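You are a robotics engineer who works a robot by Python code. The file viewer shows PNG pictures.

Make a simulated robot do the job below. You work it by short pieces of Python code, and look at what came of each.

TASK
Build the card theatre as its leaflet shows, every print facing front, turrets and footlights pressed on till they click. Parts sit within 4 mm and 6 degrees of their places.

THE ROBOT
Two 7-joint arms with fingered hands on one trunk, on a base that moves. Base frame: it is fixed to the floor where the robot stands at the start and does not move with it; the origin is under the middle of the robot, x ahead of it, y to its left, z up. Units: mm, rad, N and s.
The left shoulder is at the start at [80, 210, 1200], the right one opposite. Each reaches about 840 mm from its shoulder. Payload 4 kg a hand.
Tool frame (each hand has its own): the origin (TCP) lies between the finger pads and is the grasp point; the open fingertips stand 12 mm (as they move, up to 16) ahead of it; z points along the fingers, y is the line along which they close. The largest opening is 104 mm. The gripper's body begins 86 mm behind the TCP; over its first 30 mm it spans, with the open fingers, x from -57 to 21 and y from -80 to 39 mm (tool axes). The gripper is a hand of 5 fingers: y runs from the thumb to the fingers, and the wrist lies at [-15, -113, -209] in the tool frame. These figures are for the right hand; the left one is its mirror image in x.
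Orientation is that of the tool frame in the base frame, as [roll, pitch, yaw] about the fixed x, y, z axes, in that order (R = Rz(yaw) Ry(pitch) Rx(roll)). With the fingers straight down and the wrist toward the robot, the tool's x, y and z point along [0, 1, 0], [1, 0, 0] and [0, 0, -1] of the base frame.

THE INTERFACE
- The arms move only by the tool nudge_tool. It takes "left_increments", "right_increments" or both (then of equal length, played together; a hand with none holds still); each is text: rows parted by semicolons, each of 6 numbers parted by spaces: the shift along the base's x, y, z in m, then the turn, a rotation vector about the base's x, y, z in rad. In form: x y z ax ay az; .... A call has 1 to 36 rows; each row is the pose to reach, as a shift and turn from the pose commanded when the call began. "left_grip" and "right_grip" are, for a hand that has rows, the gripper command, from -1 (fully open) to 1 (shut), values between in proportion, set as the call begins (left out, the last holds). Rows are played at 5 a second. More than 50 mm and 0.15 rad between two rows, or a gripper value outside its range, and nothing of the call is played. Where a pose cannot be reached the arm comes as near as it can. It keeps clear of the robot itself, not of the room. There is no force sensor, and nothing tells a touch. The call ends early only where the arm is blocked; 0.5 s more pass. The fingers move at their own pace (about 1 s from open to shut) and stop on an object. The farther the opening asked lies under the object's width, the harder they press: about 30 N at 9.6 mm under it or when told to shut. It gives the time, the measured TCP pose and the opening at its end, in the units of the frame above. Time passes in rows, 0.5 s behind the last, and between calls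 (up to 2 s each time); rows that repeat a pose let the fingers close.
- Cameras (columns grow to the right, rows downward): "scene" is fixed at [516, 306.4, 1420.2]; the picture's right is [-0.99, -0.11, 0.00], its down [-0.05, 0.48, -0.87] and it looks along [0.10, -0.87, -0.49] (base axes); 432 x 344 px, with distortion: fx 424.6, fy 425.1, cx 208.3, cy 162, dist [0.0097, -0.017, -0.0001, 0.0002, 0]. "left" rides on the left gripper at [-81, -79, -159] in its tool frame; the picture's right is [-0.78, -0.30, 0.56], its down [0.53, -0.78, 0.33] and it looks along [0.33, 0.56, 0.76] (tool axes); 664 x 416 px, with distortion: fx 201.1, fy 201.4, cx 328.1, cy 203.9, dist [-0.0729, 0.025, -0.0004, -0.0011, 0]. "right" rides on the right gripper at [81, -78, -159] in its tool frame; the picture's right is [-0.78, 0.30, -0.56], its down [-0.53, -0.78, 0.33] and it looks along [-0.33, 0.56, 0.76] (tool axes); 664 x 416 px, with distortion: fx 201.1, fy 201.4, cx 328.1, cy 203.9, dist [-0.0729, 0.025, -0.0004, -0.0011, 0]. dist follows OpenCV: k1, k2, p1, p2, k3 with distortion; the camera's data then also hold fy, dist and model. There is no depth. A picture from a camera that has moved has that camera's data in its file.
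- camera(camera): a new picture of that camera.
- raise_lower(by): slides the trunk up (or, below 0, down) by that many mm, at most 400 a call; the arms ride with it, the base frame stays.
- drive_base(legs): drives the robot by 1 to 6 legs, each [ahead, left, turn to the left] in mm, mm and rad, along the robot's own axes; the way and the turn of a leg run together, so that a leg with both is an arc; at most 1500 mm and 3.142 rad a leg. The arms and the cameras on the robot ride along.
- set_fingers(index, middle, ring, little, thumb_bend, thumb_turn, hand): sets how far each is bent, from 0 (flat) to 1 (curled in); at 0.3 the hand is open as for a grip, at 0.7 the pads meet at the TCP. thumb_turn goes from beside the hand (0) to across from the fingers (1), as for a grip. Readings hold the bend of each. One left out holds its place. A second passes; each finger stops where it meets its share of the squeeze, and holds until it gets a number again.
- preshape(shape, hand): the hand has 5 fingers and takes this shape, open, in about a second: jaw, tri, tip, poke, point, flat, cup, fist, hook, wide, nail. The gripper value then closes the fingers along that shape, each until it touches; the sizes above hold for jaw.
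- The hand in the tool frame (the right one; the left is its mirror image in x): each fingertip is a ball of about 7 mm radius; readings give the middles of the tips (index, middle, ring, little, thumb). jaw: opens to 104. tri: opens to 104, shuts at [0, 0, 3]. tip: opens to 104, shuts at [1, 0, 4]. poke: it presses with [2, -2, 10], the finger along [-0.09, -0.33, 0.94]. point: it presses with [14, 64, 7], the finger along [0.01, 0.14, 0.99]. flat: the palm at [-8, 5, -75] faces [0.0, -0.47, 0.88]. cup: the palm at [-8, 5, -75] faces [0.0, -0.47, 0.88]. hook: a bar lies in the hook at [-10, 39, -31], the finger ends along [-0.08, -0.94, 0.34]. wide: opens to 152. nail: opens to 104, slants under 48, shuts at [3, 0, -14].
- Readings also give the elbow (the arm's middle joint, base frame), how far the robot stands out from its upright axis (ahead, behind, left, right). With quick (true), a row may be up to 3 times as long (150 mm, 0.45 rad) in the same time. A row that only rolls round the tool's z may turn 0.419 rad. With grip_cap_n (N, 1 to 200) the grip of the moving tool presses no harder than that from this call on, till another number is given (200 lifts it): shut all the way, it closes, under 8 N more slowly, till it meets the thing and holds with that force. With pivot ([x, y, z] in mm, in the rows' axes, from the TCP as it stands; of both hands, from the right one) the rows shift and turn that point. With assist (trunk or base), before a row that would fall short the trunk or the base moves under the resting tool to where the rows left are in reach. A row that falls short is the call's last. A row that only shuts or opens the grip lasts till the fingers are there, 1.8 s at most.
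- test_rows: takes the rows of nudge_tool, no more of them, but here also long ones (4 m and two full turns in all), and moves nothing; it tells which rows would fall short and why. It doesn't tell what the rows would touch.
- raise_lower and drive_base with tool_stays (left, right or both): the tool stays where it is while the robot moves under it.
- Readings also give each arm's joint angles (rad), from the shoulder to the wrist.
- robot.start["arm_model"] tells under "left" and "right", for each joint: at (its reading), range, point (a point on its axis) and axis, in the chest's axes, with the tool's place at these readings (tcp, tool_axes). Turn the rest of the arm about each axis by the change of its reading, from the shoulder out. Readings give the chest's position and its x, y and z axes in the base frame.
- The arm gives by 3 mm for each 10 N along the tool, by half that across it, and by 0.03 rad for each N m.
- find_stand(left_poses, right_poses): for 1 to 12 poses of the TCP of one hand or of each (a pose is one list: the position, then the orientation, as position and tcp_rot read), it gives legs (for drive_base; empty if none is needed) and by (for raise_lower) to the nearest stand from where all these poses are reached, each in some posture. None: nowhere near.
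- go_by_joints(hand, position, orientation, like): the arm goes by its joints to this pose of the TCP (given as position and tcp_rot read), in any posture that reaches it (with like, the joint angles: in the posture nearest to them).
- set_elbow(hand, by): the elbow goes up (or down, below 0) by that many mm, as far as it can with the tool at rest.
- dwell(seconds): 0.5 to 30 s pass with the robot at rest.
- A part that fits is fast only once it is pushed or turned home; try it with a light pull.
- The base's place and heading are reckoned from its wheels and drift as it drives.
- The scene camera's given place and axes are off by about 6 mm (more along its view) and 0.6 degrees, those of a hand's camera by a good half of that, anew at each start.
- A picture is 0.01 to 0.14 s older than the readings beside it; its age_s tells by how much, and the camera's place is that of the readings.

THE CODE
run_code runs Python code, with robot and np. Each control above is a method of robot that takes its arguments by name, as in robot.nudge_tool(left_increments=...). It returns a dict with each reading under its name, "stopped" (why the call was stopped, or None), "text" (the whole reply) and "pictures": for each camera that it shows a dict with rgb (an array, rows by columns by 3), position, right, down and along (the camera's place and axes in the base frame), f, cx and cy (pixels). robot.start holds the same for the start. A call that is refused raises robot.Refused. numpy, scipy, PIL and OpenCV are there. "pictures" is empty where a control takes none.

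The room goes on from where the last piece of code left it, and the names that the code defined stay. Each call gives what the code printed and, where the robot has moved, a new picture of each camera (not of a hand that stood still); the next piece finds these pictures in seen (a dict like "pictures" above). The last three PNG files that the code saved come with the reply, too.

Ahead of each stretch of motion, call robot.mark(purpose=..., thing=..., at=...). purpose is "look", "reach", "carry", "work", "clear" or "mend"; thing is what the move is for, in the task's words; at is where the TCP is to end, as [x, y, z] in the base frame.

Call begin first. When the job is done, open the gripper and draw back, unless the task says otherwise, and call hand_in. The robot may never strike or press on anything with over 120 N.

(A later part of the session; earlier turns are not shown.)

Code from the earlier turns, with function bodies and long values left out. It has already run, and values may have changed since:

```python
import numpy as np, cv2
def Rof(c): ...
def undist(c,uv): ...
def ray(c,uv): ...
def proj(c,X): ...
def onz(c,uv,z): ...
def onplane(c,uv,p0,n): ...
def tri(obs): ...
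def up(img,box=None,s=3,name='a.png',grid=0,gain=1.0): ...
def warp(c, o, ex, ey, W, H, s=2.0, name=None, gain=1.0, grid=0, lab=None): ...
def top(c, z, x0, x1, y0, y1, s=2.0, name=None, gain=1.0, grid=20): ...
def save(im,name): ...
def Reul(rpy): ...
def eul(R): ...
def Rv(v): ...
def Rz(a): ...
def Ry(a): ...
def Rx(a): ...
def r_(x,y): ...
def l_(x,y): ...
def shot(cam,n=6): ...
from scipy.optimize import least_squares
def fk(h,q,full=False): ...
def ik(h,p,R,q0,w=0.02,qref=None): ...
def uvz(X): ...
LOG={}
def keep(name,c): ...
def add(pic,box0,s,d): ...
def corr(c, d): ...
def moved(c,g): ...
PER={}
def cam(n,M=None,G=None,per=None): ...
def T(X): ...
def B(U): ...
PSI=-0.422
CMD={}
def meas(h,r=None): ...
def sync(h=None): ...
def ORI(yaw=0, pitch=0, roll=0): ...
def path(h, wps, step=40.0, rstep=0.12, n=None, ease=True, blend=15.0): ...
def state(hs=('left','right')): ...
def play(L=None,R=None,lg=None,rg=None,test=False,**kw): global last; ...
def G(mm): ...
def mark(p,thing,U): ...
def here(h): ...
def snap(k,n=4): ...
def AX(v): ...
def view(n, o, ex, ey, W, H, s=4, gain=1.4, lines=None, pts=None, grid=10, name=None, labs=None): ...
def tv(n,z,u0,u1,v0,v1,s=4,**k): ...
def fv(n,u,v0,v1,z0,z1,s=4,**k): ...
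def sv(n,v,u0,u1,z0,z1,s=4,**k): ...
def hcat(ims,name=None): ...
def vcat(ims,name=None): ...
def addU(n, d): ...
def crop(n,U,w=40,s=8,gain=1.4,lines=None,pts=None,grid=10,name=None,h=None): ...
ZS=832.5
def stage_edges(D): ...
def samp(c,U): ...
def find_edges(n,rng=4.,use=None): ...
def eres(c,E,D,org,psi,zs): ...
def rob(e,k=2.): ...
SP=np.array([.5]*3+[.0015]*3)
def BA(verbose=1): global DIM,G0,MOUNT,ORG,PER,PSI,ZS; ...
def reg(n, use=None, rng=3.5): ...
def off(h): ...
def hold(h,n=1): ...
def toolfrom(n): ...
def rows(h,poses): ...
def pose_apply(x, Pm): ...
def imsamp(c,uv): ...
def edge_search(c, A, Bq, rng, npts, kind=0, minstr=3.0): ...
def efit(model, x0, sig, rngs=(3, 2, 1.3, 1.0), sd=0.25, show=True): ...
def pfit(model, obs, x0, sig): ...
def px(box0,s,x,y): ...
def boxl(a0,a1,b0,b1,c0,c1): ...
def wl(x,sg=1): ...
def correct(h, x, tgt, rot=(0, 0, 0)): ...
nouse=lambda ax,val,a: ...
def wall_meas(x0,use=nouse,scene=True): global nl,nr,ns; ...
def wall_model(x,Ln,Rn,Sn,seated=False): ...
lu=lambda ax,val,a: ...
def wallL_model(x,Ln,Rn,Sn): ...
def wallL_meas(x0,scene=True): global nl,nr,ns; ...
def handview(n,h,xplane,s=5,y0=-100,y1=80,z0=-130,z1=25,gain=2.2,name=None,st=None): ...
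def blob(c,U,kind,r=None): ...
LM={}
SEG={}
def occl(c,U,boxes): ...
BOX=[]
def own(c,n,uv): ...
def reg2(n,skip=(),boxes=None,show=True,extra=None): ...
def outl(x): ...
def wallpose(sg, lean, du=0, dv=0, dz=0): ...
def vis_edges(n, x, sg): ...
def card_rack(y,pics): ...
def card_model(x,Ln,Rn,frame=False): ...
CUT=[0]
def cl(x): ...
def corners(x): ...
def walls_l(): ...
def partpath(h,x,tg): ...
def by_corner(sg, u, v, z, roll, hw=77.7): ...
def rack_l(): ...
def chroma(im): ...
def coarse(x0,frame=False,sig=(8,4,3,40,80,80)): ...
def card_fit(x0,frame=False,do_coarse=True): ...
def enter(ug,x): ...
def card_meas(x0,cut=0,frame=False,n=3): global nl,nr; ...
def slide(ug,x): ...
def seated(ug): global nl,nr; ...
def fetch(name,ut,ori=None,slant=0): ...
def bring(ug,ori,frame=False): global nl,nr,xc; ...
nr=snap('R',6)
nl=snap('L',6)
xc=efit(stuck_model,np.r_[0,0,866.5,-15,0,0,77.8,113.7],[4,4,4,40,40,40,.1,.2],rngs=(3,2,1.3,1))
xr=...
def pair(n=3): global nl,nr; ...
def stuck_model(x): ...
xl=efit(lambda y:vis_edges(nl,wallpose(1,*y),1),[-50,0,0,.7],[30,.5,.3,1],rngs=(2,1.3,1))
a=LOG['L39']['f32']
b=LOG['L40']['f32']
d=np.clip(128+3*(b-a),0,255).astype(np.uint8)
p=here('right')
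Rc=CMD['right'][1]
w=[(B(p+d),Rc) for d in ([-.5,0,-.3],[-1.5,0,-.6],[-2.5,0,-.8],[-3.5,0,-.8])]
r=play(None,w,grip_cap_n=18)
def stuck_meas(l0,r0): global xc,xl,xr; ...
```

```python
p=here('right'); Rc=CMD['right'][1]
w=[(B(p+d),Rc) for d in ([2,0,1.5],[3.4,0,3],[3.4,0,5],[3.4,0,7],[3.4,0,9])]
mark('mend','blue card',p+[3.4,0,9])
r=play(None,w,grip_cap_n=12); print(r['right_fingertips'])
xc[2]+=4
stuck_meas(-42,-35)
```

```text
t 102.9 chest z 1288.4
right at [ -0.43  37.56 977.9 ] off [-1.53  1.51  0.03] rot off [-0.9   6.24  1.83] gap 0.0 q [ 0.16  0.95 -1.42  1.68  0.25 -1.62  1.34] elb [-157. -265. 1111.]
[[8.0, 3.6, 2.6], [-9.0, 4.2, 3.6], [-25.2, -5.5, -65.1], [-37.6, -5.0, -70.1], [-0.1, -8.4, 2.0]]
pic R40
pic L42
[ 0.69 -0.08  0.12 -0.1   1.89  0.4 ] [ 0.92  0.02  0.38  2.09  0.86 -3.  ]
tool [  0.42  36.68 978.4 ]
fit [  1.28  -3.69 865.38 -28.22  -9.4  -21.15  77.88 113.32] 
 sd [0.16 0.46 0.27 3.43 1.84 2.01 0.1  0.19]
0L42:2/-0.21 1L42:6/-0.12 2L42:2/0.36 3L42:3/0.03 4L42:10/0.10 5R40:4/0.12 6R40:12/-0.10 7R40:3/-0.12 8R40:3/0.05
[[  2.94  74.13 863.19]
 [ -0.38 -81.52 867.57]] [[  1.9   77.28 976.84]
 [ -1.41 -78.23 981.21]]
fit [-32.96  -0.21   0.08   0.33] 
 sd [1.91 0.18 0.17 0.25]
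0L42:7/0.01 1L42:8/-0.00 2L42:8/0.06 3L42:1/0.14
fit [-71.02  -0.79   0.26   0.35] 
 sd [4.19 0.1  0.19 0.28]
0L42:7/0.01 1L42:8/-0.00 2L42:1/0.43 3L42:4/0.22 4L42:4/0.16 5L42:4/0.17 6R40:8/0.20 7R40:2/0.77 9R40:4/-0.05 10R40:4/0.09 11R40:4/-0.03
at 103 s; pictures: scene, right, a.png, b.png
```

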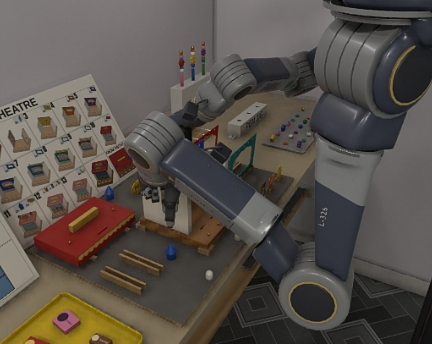

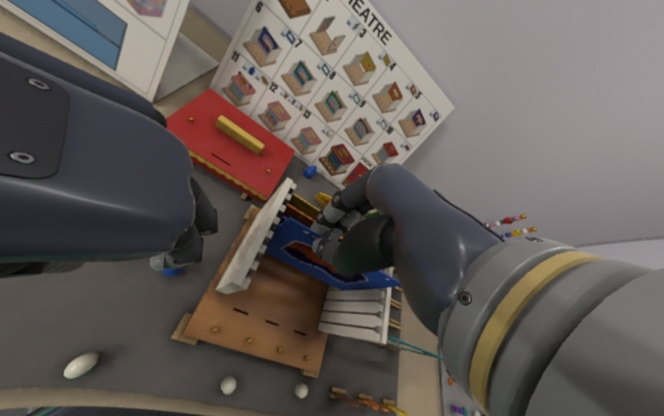

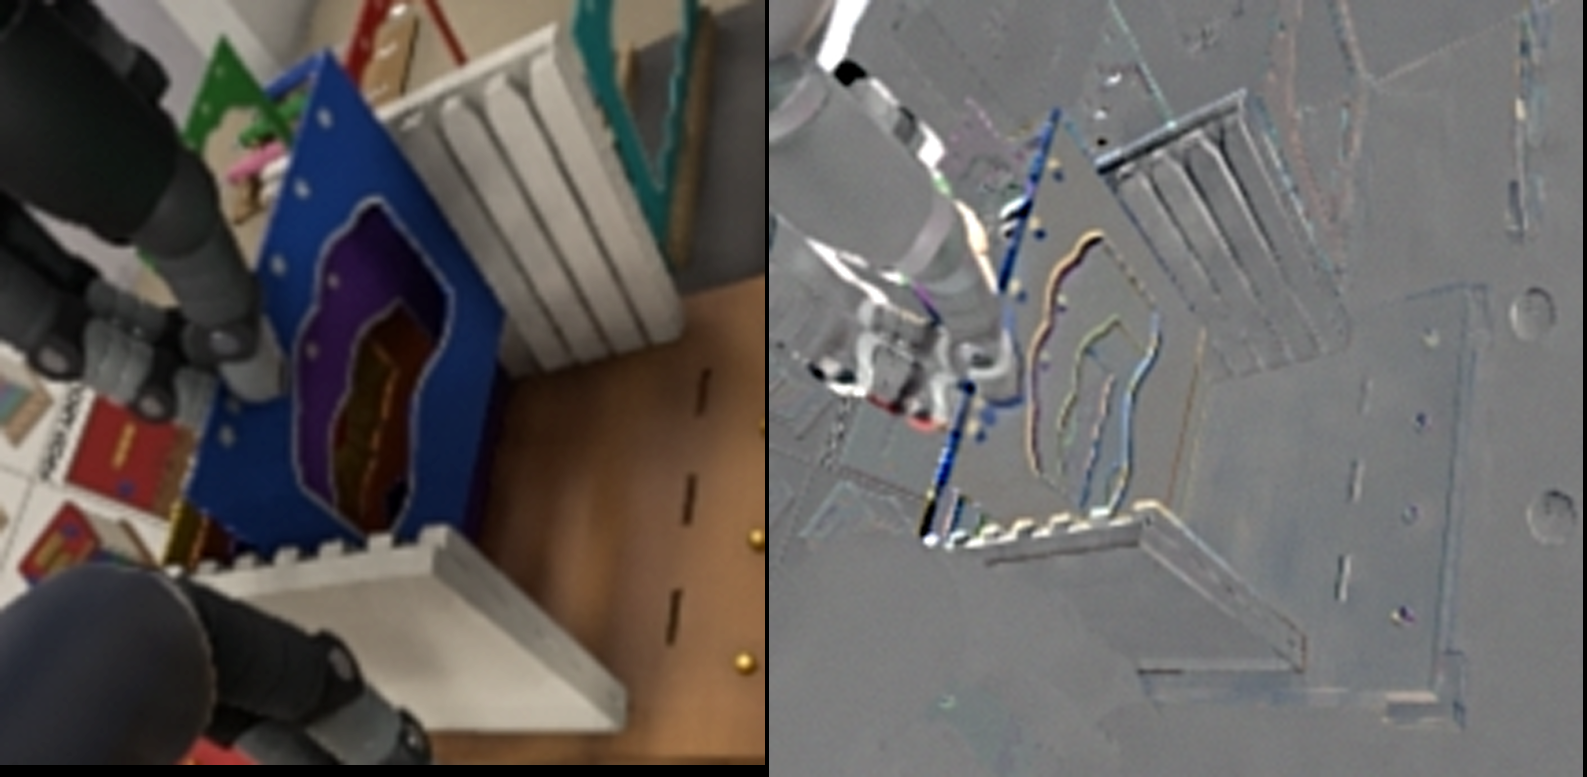

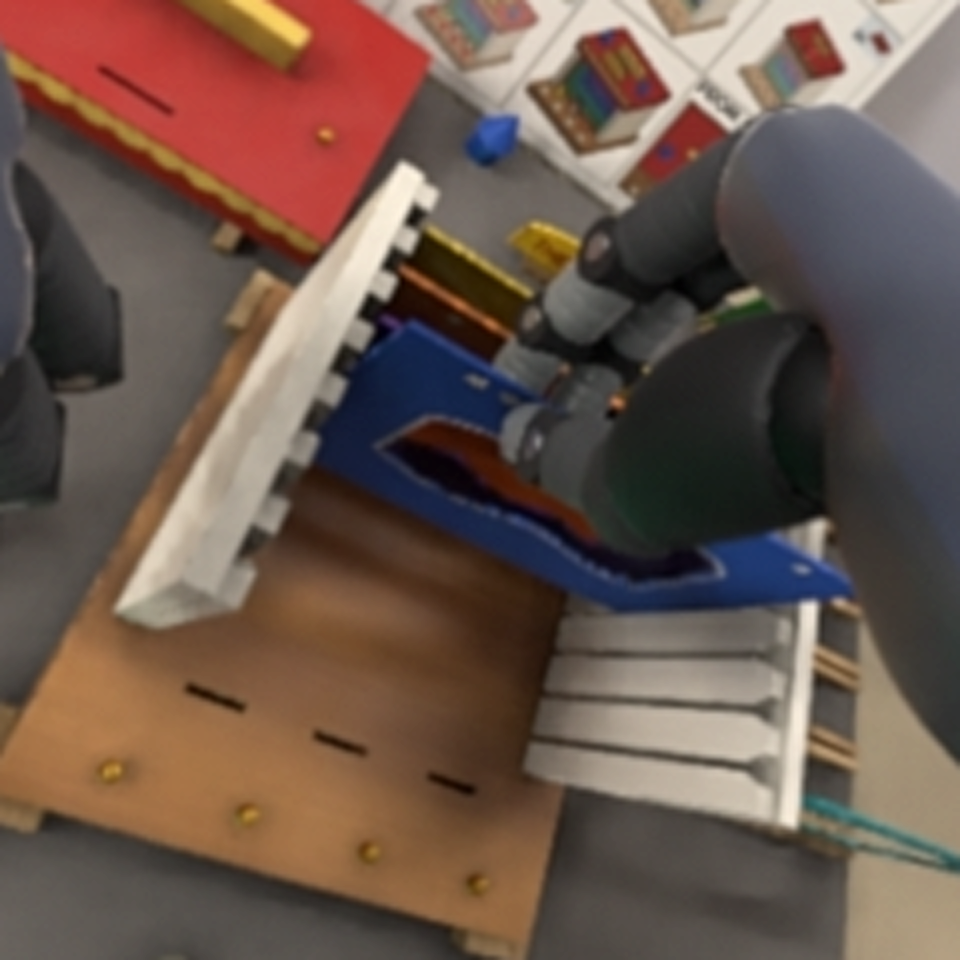

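```python
def shift(a,b,uv,w=7):
    A=LOG[a]['f32'].mean(2); Bm=LOG[b]['f32'].mean(2)
    g=np.arange(-w,w+1.); X,Y=np.meshgrid(g+uv[0],g+uv[1])
    s=lambda I,dx,dy:cv2.remap(I,(X+dx).astype(np.float32),(Y+dy).astype(np.float32),cv2.INTER_CUBIC)
    t=s(A,0,0); t=(t-t.mean())/t.std()
    def f(d):
        q=s(Bm,*d); return ((q-q.mean())/q.std()-t).ravel()
    return least_squares(f,[0.,0.],diff_step=None,x_scale=1,jac=lambda d:np.stack([(f(d+[.15,0])-f(d-[.15,0]))/.3,(f(d+[0,.15])-f(d-[0,.15]))/.3],1)).x
c=cam('L38')
P_={'fl1':LM['fl1'][0],'fl2':LM['fl2'][0],'fl3':LM['fl3'][0],'tur1':[-53,143,835],'tealL':[-47.5,-131.6,924],'redR':[70,-287,924],'stopFL':[-116,98,824],'peg1':LM['peg1'][0],'peg4':LM['peg4'][0],'fs1':[-72,46,ZS],'fs3':[-72,-46,ZS],'sFR':[-111,-94,ZS],'LwF':[-60,88,950],'LwBot':[-60,86,ZS],'RwF':[-60,-88,950],'RwBot':[-60,-73,ZS],'purpWin':[16,-20,895]}
for k,U in P_.items():
    uv=proj(c,B(U)); print('%8s'%k,uv.round(),*[shift('L38',n,uv).round(2) for n in('L40','L41','L42')],' px per mm up',(proj(c,B(np.array(U)+[0,0,1]))-uv).round(2))
hcat([up(LOG[n]['rgb'],(320,170,440,235),6,None,gain=1.8) for n in('L38','L42')],'a.png')
hcat([up(LOG[n]['rgb'],(150,240,290,390),5,None,gain=1.6) for n in('R37','R40')],'b.png');
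```

```text
fl1 [439. 258.] [ 0.08 -0.1 ] [ 0.51 -0.13] [ 0.06 -0.09]  px per mm up [-0.1 -0.1]
     fl2 [441. 159.] [-0.02 -0.09] [ 0.39 -0.46] [ 0.05 -0.04]  px per mm up [-0.09 -0.36]
     fl3 [436. 104.] [ 0.12 -0.13] [ 0.46 -0.34] [ 0.05 -0.06]  px per mm up [-0.1  -0.45]
    tur1 [362. 237.] [-0.   -0.16] [ 0.18 -0.1 ] [0.07 0.04]  px per mm up [-0.3  -0.14]
   tealL [361.  47.] [ 0.06 -0.1 ] [ 0.4  -0.54] [ 0.35 -0.82]  px per mm up [-0.29 -0.6 ]
    redR [322.  21.] [-0.07 -0.17] [ 0.11 -0.63] [ 0.02 -0.08]  px per mm up [-0.27 -0.47]
  stopFL [413. 211.] [-0.08 -0.06] [ 0.52 -0.18] [0.17 0.02]  px per mm up [-0.17 -0.23]
    peg1 [400. 186.] [-0.04 -0.09] [ 0.68 -0.3 ] [ 0.31 -0.17]  px per mm up [-0.2  -0.29]
    peg4 [408. 111.] [0.14 0.13] [ 0.7  -0.25] [0.39 0.27]  px per mm up [-0.16 -0.43]
     fs1 [384. 176.] [-0.01 -0.22] [ 0.6  -0.41] [ 0.04 -0.42]  px per mm up [-0.23 -0.29]
     fs3 [391. 126.] [-0.12  0.02] [ 0.49 -0.29] [ 0.08 -0.32]  px per mm up [-0.19 -0.38]
     sFR [417.  97.] [-0.01 -0.11] [ 0.38 -0.34] [ 0.23 -0.03]  px per mm up [-0.14 -0.45]
     LwF [330. 163.] [ 0.03 -0.13] [ 0.91 -0.48] [ 1.12 -1.59]  px per mm up [-0.53 -0.47]
   LwBot [373. 201.] [-0.22 -0.16] [ 0.26 -0.37] [-0.29 -0.42]  px per mm up [-0.26 -0.23]
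     RwF [356.  47.] [ 0.03 -0.05] [ 0.47 -0.56] [ 0.7  -1.25]  px per mm up [-0.34 -0.68]
   RwBot [386. 115.] [-0.07 -0.04] [ 0.42 -0.43] [ 0.16 -0.44]  px per mm up [-0.2  -0.39]
 purpWin [324. 127.] [ 0.04 -0.01] [ 0.57 -0.69] [ 0.07 -1.86]  px per mm up [-0.35 -0.38]
at 103 s; pictures: a.png, b.png
```

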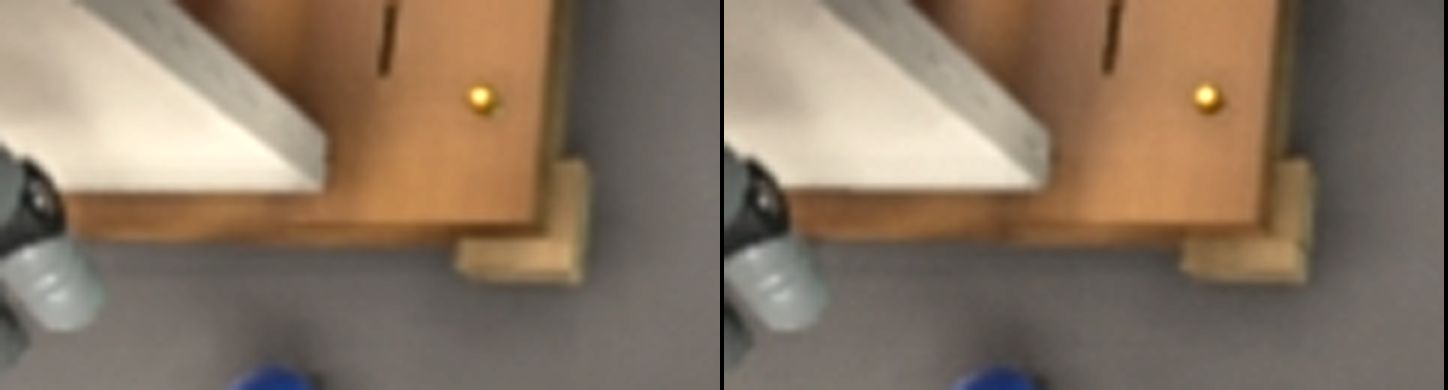

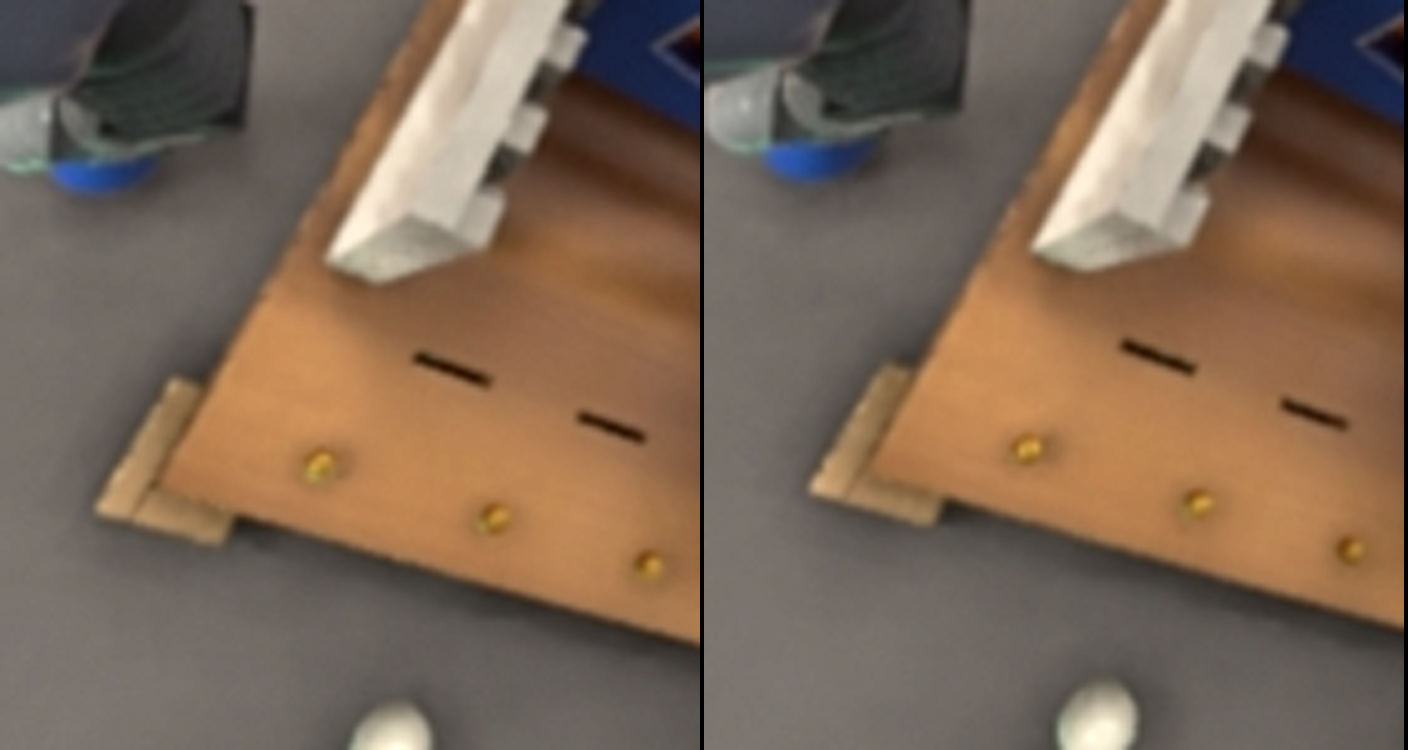

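```python
RL=ORI(-88,58)
def tcp_for(tip,R,t): return np.array(tip,float)-(Rz(PSI).T@R@np.array(t,float))
pL=tcp_for([-42,89,962],RL,[0,-7,3]); print(pL)
p=here('right'); Rc=CMD['right'][1]
mark('mend','blue card',p+[0,0,-5])
r=play(None,[(B(p+[0,0,-2.5]),Rc),(B(p+[0,0,-5]),Rc)])
Lp=path('left',[([-58,140,962],ORI(-75,38)),(pL+[0,10,6],RL),(pL,RL)],rstep=.13)
Rp=path('right',[(p+[0,0,-5],None),(p+[1,4,-7],None),(p+[1.2,8,-12],None)],n=len(Lp))
Rp=[CMD['right']]*3+path('right',[(p+[1.2,8,-12],None)],n=len(Lp)-3)
play(Lp,Rp,test=True)
```

```text
[-41.96  87.84 969.53]
t 103.6 chest z 1288.6
right at [  0.23  38.29 974.1 ] off [-0.87  2.25  1.23] rot off [-1.93  4.25 -0.17] gap 0.0 q [ 0.16  0.94 -1.42  1.68  0.24 -1.61  1.34] elb [-162. -268. 1110.]
every row is in reach
left fingertips at the last pose, as now bent (base frame): [[631.0, -446.0, 987.0], [648.0, -453.0, 987.0], [688.0, -398.0, 995.0], [700.0, -396.0, 996.0], [649.0, -427.0, 950.0]]
right fingertips at the last pose, as now bent (base frame): [[675.0, -488.0, 965.0], [668.0, -503.0, 964.0], [649.0, -512.0, 1032.0], [643.0, -523.0, 1037.0], [662.0, -490.0, 965.0]]
at 104 s; pictures: scene, right
```

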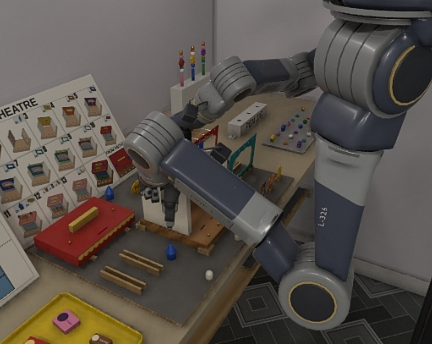

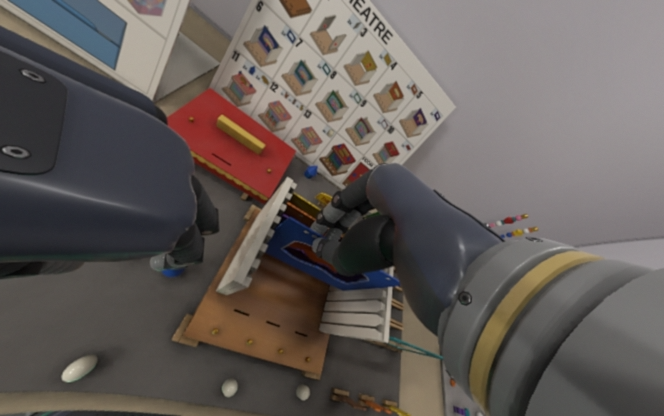

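```python
mark('mend','blue card',pL)
r=play(Lp,Rp,lg=1,rg=G(12)); print(r['left_fingertips'],r['right_fingertips'])
nr=snap('R',3); PER[nr]=PER['R38'].copy(); reg2(nr,skip=('back',)); nl=snap('L',3); ns=snap('S',3)
print(T(toolfrom(nr)[0]))
pl_,Rl_=meas('left'); print('thumb',T(pl_+Rl_@np.array(r['left_fingertips'][4])))
```

```text
t 106.3 chest z 1290.7
left at [-42.35  89.57 971.6 ] off [-0.39  1.73  2.07] rot off [-0.27 -1.01 -1.73] gap 0.1 q [ 0.8   0.38 -0.73  1.15  1.9  -1.68 -1.7 ] elb [-332.  292. 1010.]
right at [ -0.7   45.99 967.3 ] off [-2.99  1.94  1.43] rot off [-1.91  5.25  0.83] gap 12.1 q [ 0.13  0.93 -1.42  1.64  0.23 -1.6   1.35] elb [-162. -260. 1110.]
[[-9.1, 5.2, 2.9], [8.5, 4.0, 4.5], [24.4, -5.4, -65.1], [37.4, -6.0, -69.9], [-0.1, -2.4, 3.4]] [[7.0, 12.8, 3.8], [-9.3, 12.6, 3.7], [-24.7, -7.7, -54.6], [-37.1, -8.6, -62.0], [0.1, -13.6, 3.9]]
pic R41
R41 per [ 0.72  0.68  0.06  0.13 -0.09 -2.73] fl1:2/0.8 fl2:2/0.7 fl3:2/0.6 peg1:2/0.1 peg2:2/0.1 peg3:2/0.0 peg4:2/0.1 front:8/0.1 left:2/0.3 right:1/0.4 fs-1:2/0.1 fe-1-1:1/0.0 fe-11:1/0.1 fs0:2/0.1 fe0-1:1/0.1 fe01:1/0.0 fs1:2/0.1 fe1-1:1/0.2 fe11:1/0.3
pic L43
pic S22
[ -0.97  44.99 967.46]
thumb [-42.4   87.95 967.76]
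at 106 s; pictures: scene, right, left
```

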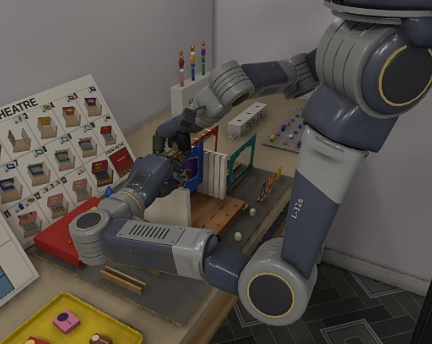

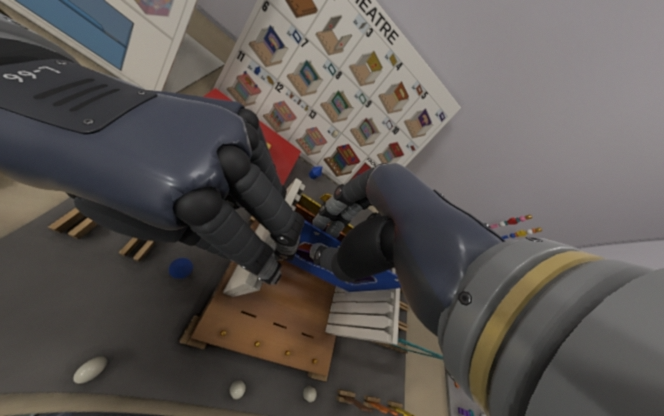

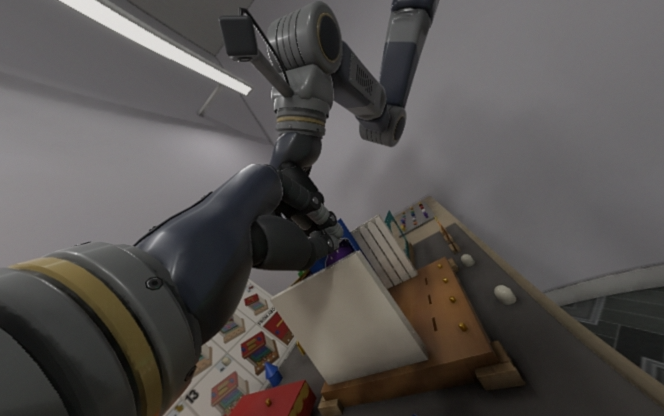

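```python
p=here('left')
mark('mend','blue card',p+[0,1,-17])
r=play(path('left',[(p+[0,1,-17],None)],n=4)); print(r['left_fingertips'])
r=play(None,hold('right'),rg=1,grip_cap_n=13); print(r['right_fingertips'])
nl=snap('L',3); nr=snap('R',3); PER[nr]=PER['R41'].copy(); reg2(nr,skip=('back',),show=False); print(T(toolfrom(nr)[0]))
p=here('right')
mark('mend','blue card',p+[0,0,8])
r=play(None,path('right',[(p+[0,0,8],None)],n=4,ease=False)); print(r['right_fingertips'])
state()
nl0,nr0=nl,nr
nl=snap('L',3); nr=snap('R',3); PER[nr]=PER[nr0].copy(); reg2(nr,skip=('back',),show=False); print(T(toolfrom(nr)[0]))
d=np.clip(128+2*(LOG[nl]['f32']-LOG[nl0]['f32']),0,255).astype(np.uint8)
hcat([up(LOG[nl]['rgb'],(260,190,530,416),3,None,gain=1.6),up(d,(260,190,530,416),3,None)],'a.png')
hcat([up(LOG[n]['rgb'],(200,160,420,380),3.5,None,gain=1.6) for n in(nr0,nr)],'b.png');
```

```text
t 107.4 chest z 1290.9
left at [-43.8   91.33 958.1 ] off [-1.84  2.49  5.57] rot off [-6.15 -4.22  2.26] gap 0.1 q [ 0.79  0.39 -0.73  1.09  1.9  -1.69 -1.75] elb [-332.  291. 1006.]
[[-8.8, 6.2, 3.1], [9.8, 5.5, 4.2], [25.2, -5.9, -64.5], [37.2, -4.9, -70.3], [-0.1, 0.4, 3.1]]
t 108.5 chest z 1290.7
right at [ -0.13  45.7  966.9 ] off [-2.42  1.65  1.03] rot off [-0.91  5.24  0.83] gap 0.1 q [ 0.13  0.93 -1.42  1.64  0.23 -1.6   1.35] elb [-161. -259. 1108.]
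[[9.9, 5.8, 3.6], [-9.1, 5.0, 3.7], [-24.8, -6.9, -57.3], [-35.6, -7.5, -63.6], [0.1, -6.7, 1.8]]
pic L44
pic R42
[  0.17  44.96 966.55]
t 109.8 chest z 1290.8
right at [  0.54  46.65 976.3 ] off [-1.76  2.6   2.43] rot off [-1.95  3.25  3.83] gap 0.1 q [ 0.13  0.95 -1.42  1.65  0.25 -1.61  1.36] elb [-160. -261. 1116.]
[[9.9, 5.8, 3.6], [-9.1, 5.0, 3.7], [-24.7, -5.3, -65.2], [-36.7, -5.7, -70.1], [0.1, -6.7, 1.8]]
left at [-43.64  90.96 957.8 ] off [-1.68  2.13  5.27] rot off [-6.15 -4.22  2.26] gap 0.1 q [ 0.79  0.39 -0.73  1.09  1.9  -1.69 -1.75] elb [-332.  291. 1006.]
right at [  0.54  46.65 976.3 ] off [-1.76  2.6   2.43] rot off [-1.95  3.25  3.83] gap 0.1 q [ 0.13  0.95 -1.42  1.65  0.25 -1.61  1.36] elb [-160. -261. 1116.]
pic L45
pic R43
[  0.44  45.75 976.04]
at 110 s; pictures: scene, right, left, a.png, b.png
```

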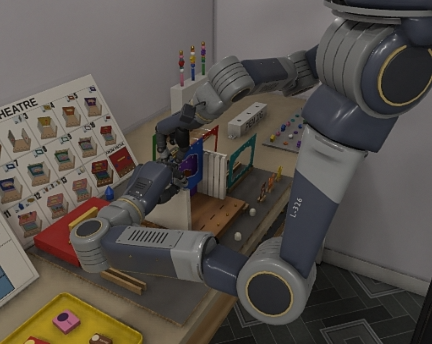

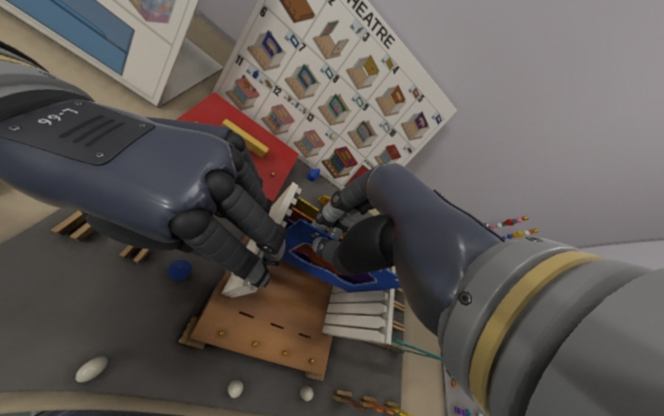

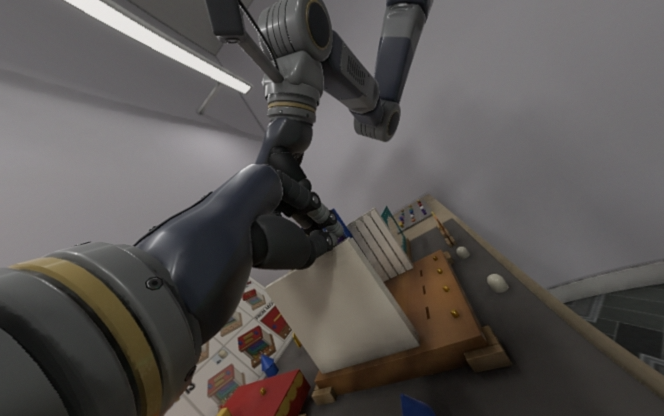

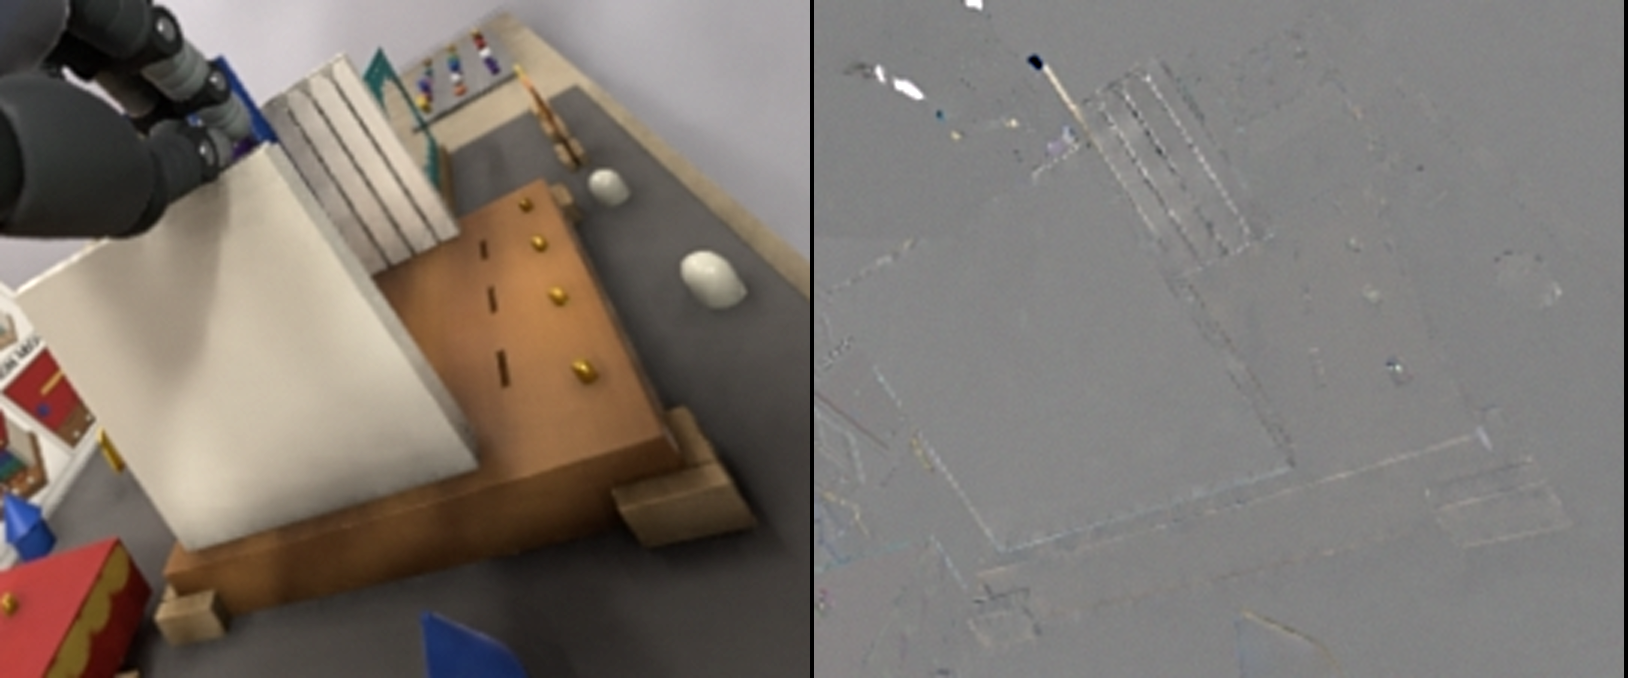

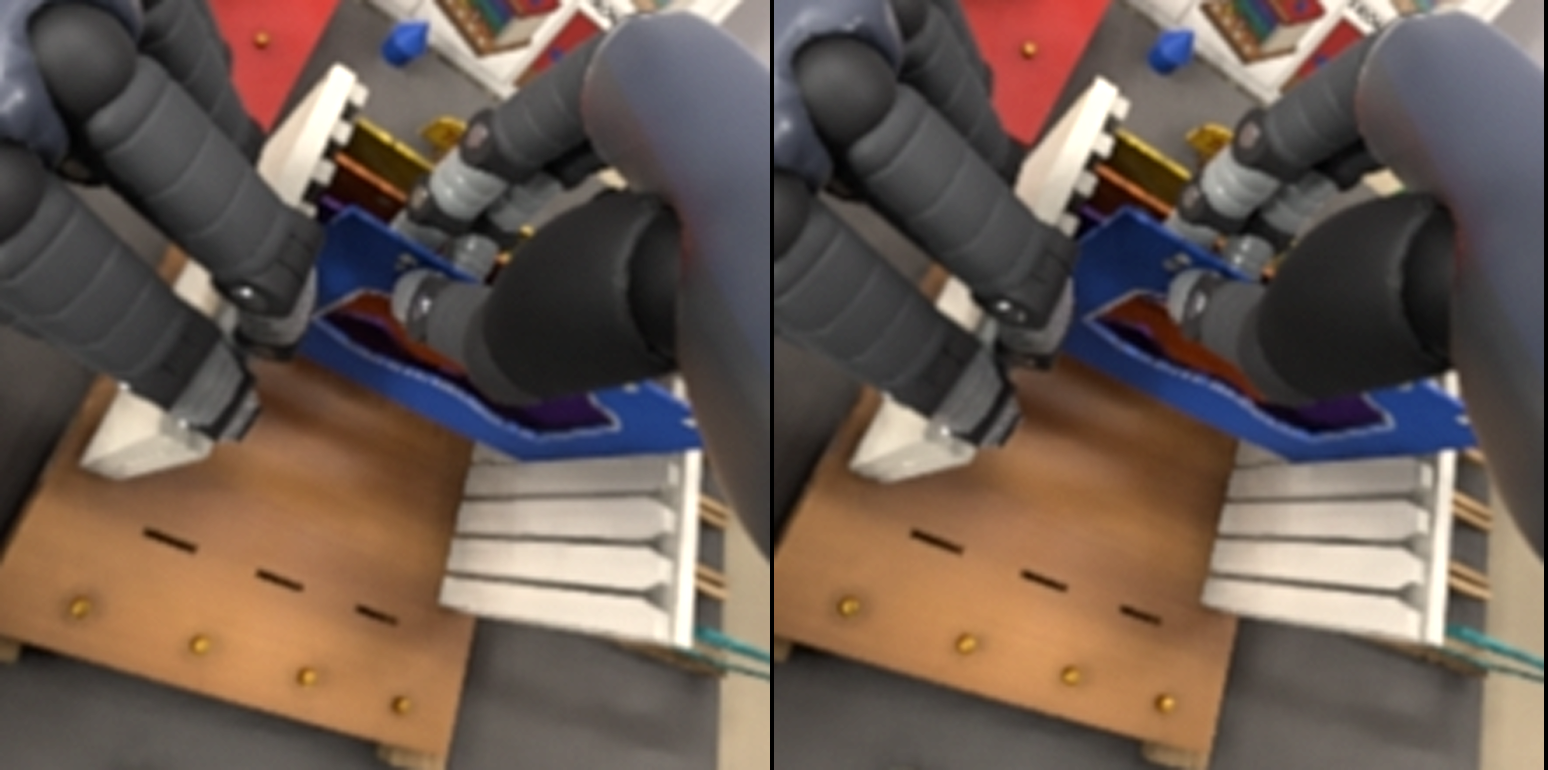

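```python
p=here('right')
mark('mend','blue card',p+[0,0,85])
r=play(None,path('right',[(p+[0,-.5,30],None),(p+[0,0,85],None)],step=24)); print(r['right_fingertips'])
q=here('left')
mark('mend','blue card',[-75,180,940])
Lp=path('left',[(q+[0,-1,8],None),(q+[0,6,22],None),([-60,150,965],ORI(-72,32)),([-75,180,940],ORI(-55))],rstep=.13)
r=play(Lp,lg=G(30))
nr=snap('R'); nl=snap('L'); PER[nr]=PER['R32'].copy(); reg2(nr,skip=('back',)); reg2(nl,skip=('back',))
xl=efit(lambda y:vis_edges(nl,wallpose(1,*y),1),[-10,0,0,.6],[30,.3,.2,.3],rngs=(4,3,2,1.3,1))
xr=efit(lambda y:[m for i,m in enumerate(vis_edges(nl,wallpose(-1,*y),-1)) if i<7],[-10,-.3,0,.5],[30,.3,.2,.3],rngs=(4,3,2,1.3,1))
xc=card_fit(np.r_[0,0,958,0,0,0,77.7,113.5])
hcat([crop(nl,[0,0,920],85,4.5,lines=walls_l(),grid=0),crop(nr,[0,20,920],100,4,lines=walls_l(),grid=0)],'b.png');
```

```text
t 111.4 chest z 1290.1
right at [  -0.6    45.04 1060.  ] off [-2.9   1.    1.13] rot off [0.05 3.22 2.83] gap 0.1 q [ 0.07  1.1  -1.25  1.72  0.39 -1.8   1.29] elb [-135. -248. 1148.]
[[9.1, 3.8, 4.1], [-7.9, 4.8, 3.9], [-25.9, -5.6, -64.9], [-36.7, -5.7, -70.1], [0.1, -6.7, 1.8]]
t 114.2 chest z 1290.0
left at [-75.6  180.41 941.2 ] off [-0.6   0.41  1.2 ] rot off [ 3.27 -0.15 -0.69] gap 28.1 q [ 1.04  0.2  -0.87  1.94  0.72 -1.69 -0.89] elb [-389.  259.  996.]
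pic R44
pic L46
R44 per [ 0.89  0.88  0.36 -0.73  1.57 -4.95] fl1:2/0.8 fl2:2/0.7 fl3:2/0.6 peg1:2/0.1 peg2:2/0.2 peg3:2/0.2 peg4:2/0.1 rpegL:2/0.5 rpegR:2/0.4 front:8/0.2 left:3/1.0 right:1/0.3 fs-1:2/0.1 fe-1-1:1/0.1 fe-11:1/0.3 fs0:2/0.0 fe0-1:1/0.2 fe01:1/0.1 fs1:2/0.0 fe1-1:1/0.4 fe11:1/0.1
L46 per [ 0.71 -1.08 -0.45  3.    2.57  0.18] fl1:2/0.4 fl2:2/0.4 fl3:2/0.4 peg1:2/0.3 peg2:2/0.0 peg3:2/0.0 peg4:2/0.1 front:8/0.1 left:3/0.3 right:1/0.2 fs-1:2/0.1 fe-1-1:1/0.2 fe-11:1/0.2 fs0:2/0.0 fe0-1:1/0.1 fe01:1/0.3 fs1:2/0.0 fe1-1:1/0.2 fe11:1/0.4
fit [-7.57 -0.11 -0.04  0.56] 
 sd [2.05 0.18 0.18 0.25]
0L46:10/0.08 1L46:8/0.08 2L46:8/-0.08 3L46:1/-0.28
fit [ 5.51 -0.13 -0.03  0.76] 
 sd [3.81 0.15 0.19 0.22]
0L46:6/-0.06 1L46:8/0.00 2L46:8/-0.01 3L46:1/0.11 4L46:4/0.12 5L46:4/-0.00 6L46:4/-0.05
coarse [  0.39   0.91 958.12  -5.31  22.83 -35.6 ]
fit [ -1.31   0.81 956.32  12.18  55.44 -29.66  77.96 113.36] 
 sd [0.2  0.3  0.23 2.94 2.61 2.84 0.26 0.25]
0L46:4/0.19 1L46:3/-0.38 2L46:4/0.02 3R44:4/-0.04 4R44:4/-0.01 5R44:4/0.11 6L46:6/-0.09 7R44:7/0.08
[[  1.03  78.73 957.2 ]
 [ -3.64 -77.11 955.43]]
at 114 s; pictures: scene, right, left, a.png, b.png
```

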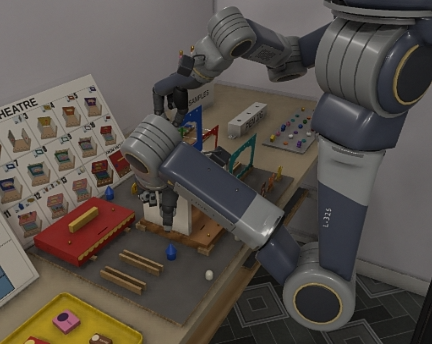

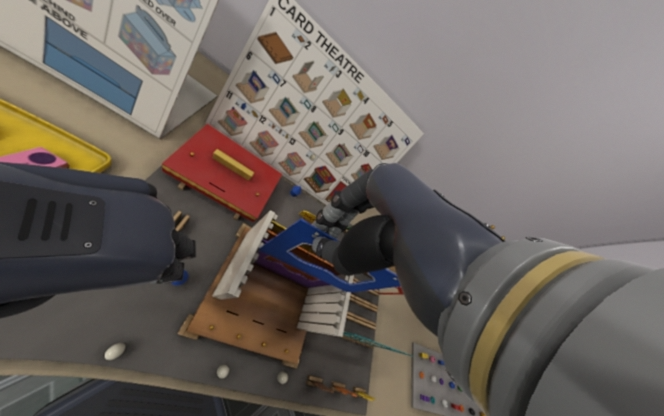

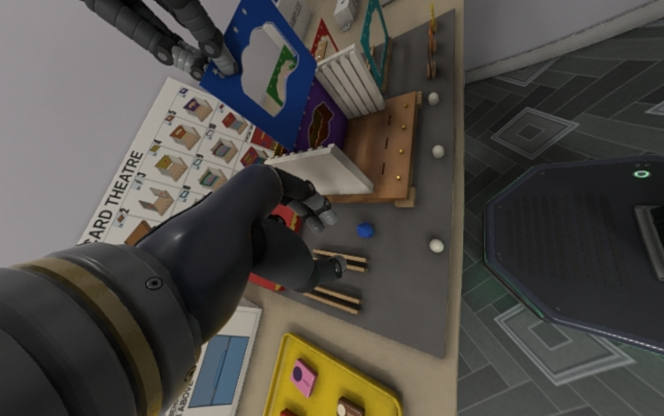

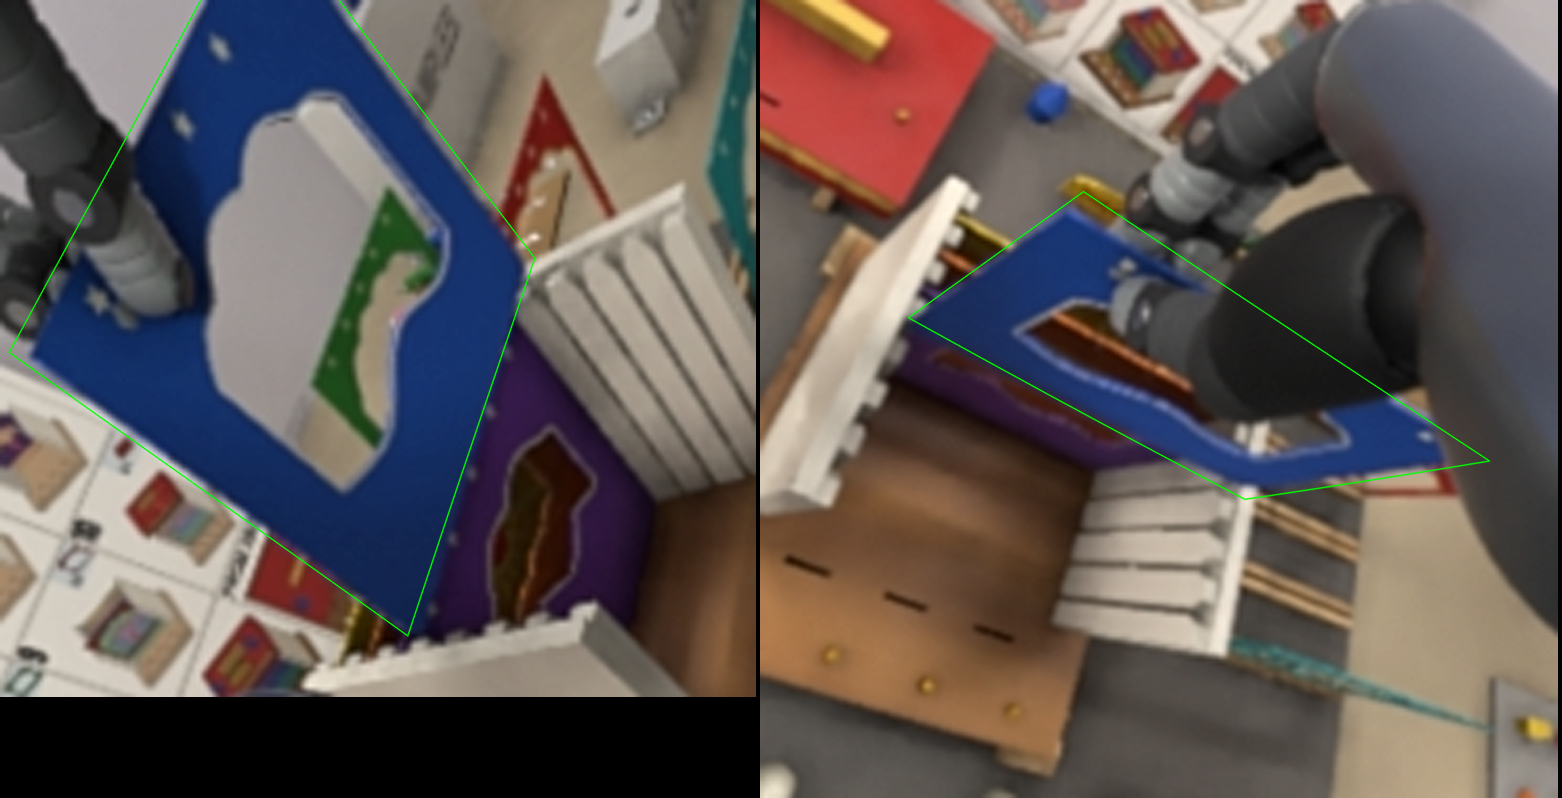

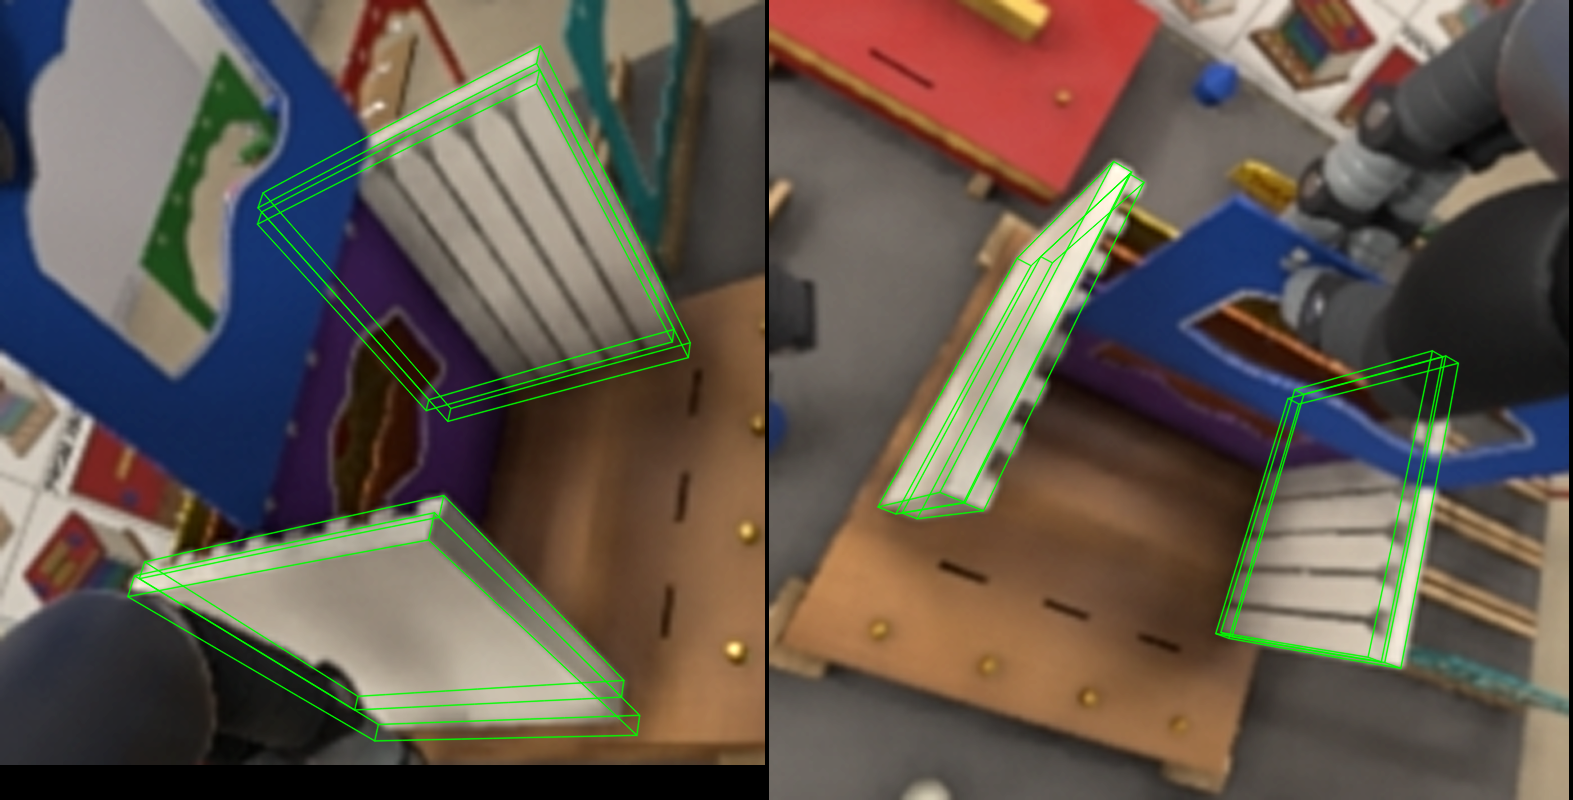

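```python
# stage shift against things that stand on the mat
def stage_shift(pics):
    st=[k for k in LM if not k.startswith('peg')]; obs=[]
    for n in pics:
        c=cam(n)
        for k,(U,kind) in LM.items():
            if occl(c,U,BOX) or own(c,n,proj(c,B(U))): continue
            b=blob(c,U,kind)
            if b is not None and np.linalg.norm(b-proj(c,B(U)))<2: obs+=[(n,np.array(U),b,e,.25 if kind!='fl' else .5,k not in st) for e in np.eye(2)]
        for k,(A,Bq,npts,kind) in SEG.items():
            if k=='back': continue
            A=np.array(A,float);Bq=np.array(Bq,float)
            for t,p,nr_,g in edge_search(c,A,Bq,1.5,npts,kind,minstr=4):
                U=A+(Bq-A)*t
                if not(occl(c,U,BOX) or own(c,n,p)): obs.append((n,U,p,nr_,.3,True))
    def f(x):
        r=[x[3:]]
        for i,n in enumerate(pics):
            c=cam(n,per={n:x[3+6*i:9+6*i]*SP*1.5}); o=[q for q in obs if q[0]==n]
            U=np.array([(Rz(x[2]/1000)@q[1]+[x[0],x[1],0]) if q[5] else q[1] for q in o])
            r.append(rob(((proj(c,B(U))-np.array([q[2] for q in o]))*np.array([q[3] for q in o])).sum(1)/np.array([q[4] for q in o])))
        return np.concatenate(r)
    return least_squares(f,np.zeros(3+6*len(pics))).x[:3]
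s0=stage_shift(['R32','R33','R34','R37','L34','L36']); s1=stage_shift(['R41','R42','R43','R44','L46']); print(s0,s1)
GV=[45]
def card_model(x,Ln,Rn,frame=False):
    hw,H=x[6:8]; M=[]; g=GV[0]
    def a(n,A,Bq,k,kind=0):
        if n: M.append((n,pose_apply(x,A),pose_apply(x,Bq),k,kind))
    zl=CUT[0]
    a(Ln,[1,hw,max(zl+8,10)],[1,hw,H-3],8); a(Ln,[-1,-hw,max(zl,6)],[-1,-hw,H-25],7); a(Ln,[1,hw-3,H],[1,g+22,H],6 if g<20 else 2)
    if g>20: a(Ln,[1,0,H],[1,-30,H],4)
    a(Rn,[1,hw-3,H],[1,g+12,H],6 if g<20 else 4); a(Rn,[0,hw,max(zl,6)],[0,hw,H-3],7); a(Rn,[-1,-hw,max(zl,6)],[-1,-hw,H-(8 if g<20 else 30)],7)
    if zl==0 and not frame:
        a(Ln,[-1,hw-10,0],[-1,-hw+6,0],10); a(Rn,[-1,hw-6,0],[-1,-hw+6,0],10)
    return M
xc=card_fit(np.r_[0,0,957,0,0,-20,77.7,113.5])
```

```text
[ 0.03  0.71 -0.77] [-0.53  1.14 -1.99]
coarse [ -0.11   1.29 956.95  -2.81  20.25 -32.1 ]
fit [  0.03   0.2  955.14  -4.92  49.96  -4.36  77.69 114.25] 
 sd [0.17 0.26 0.21 1.8  2.31 2.48 0.25 0.21]
0L46:4/0.02 1L46:5/0.18 2L46:2/-0.12 3L46:4/0.16 4R44:4/0.18 5R44:6/0.01 6R44:6/-0.13 7L46:9/-0.27 8R44:8/0.12
[[  0.36  77.89 954.75]
 [ -0.3  -77.5  955.53]]
at 114 s; pictures: a.png
```

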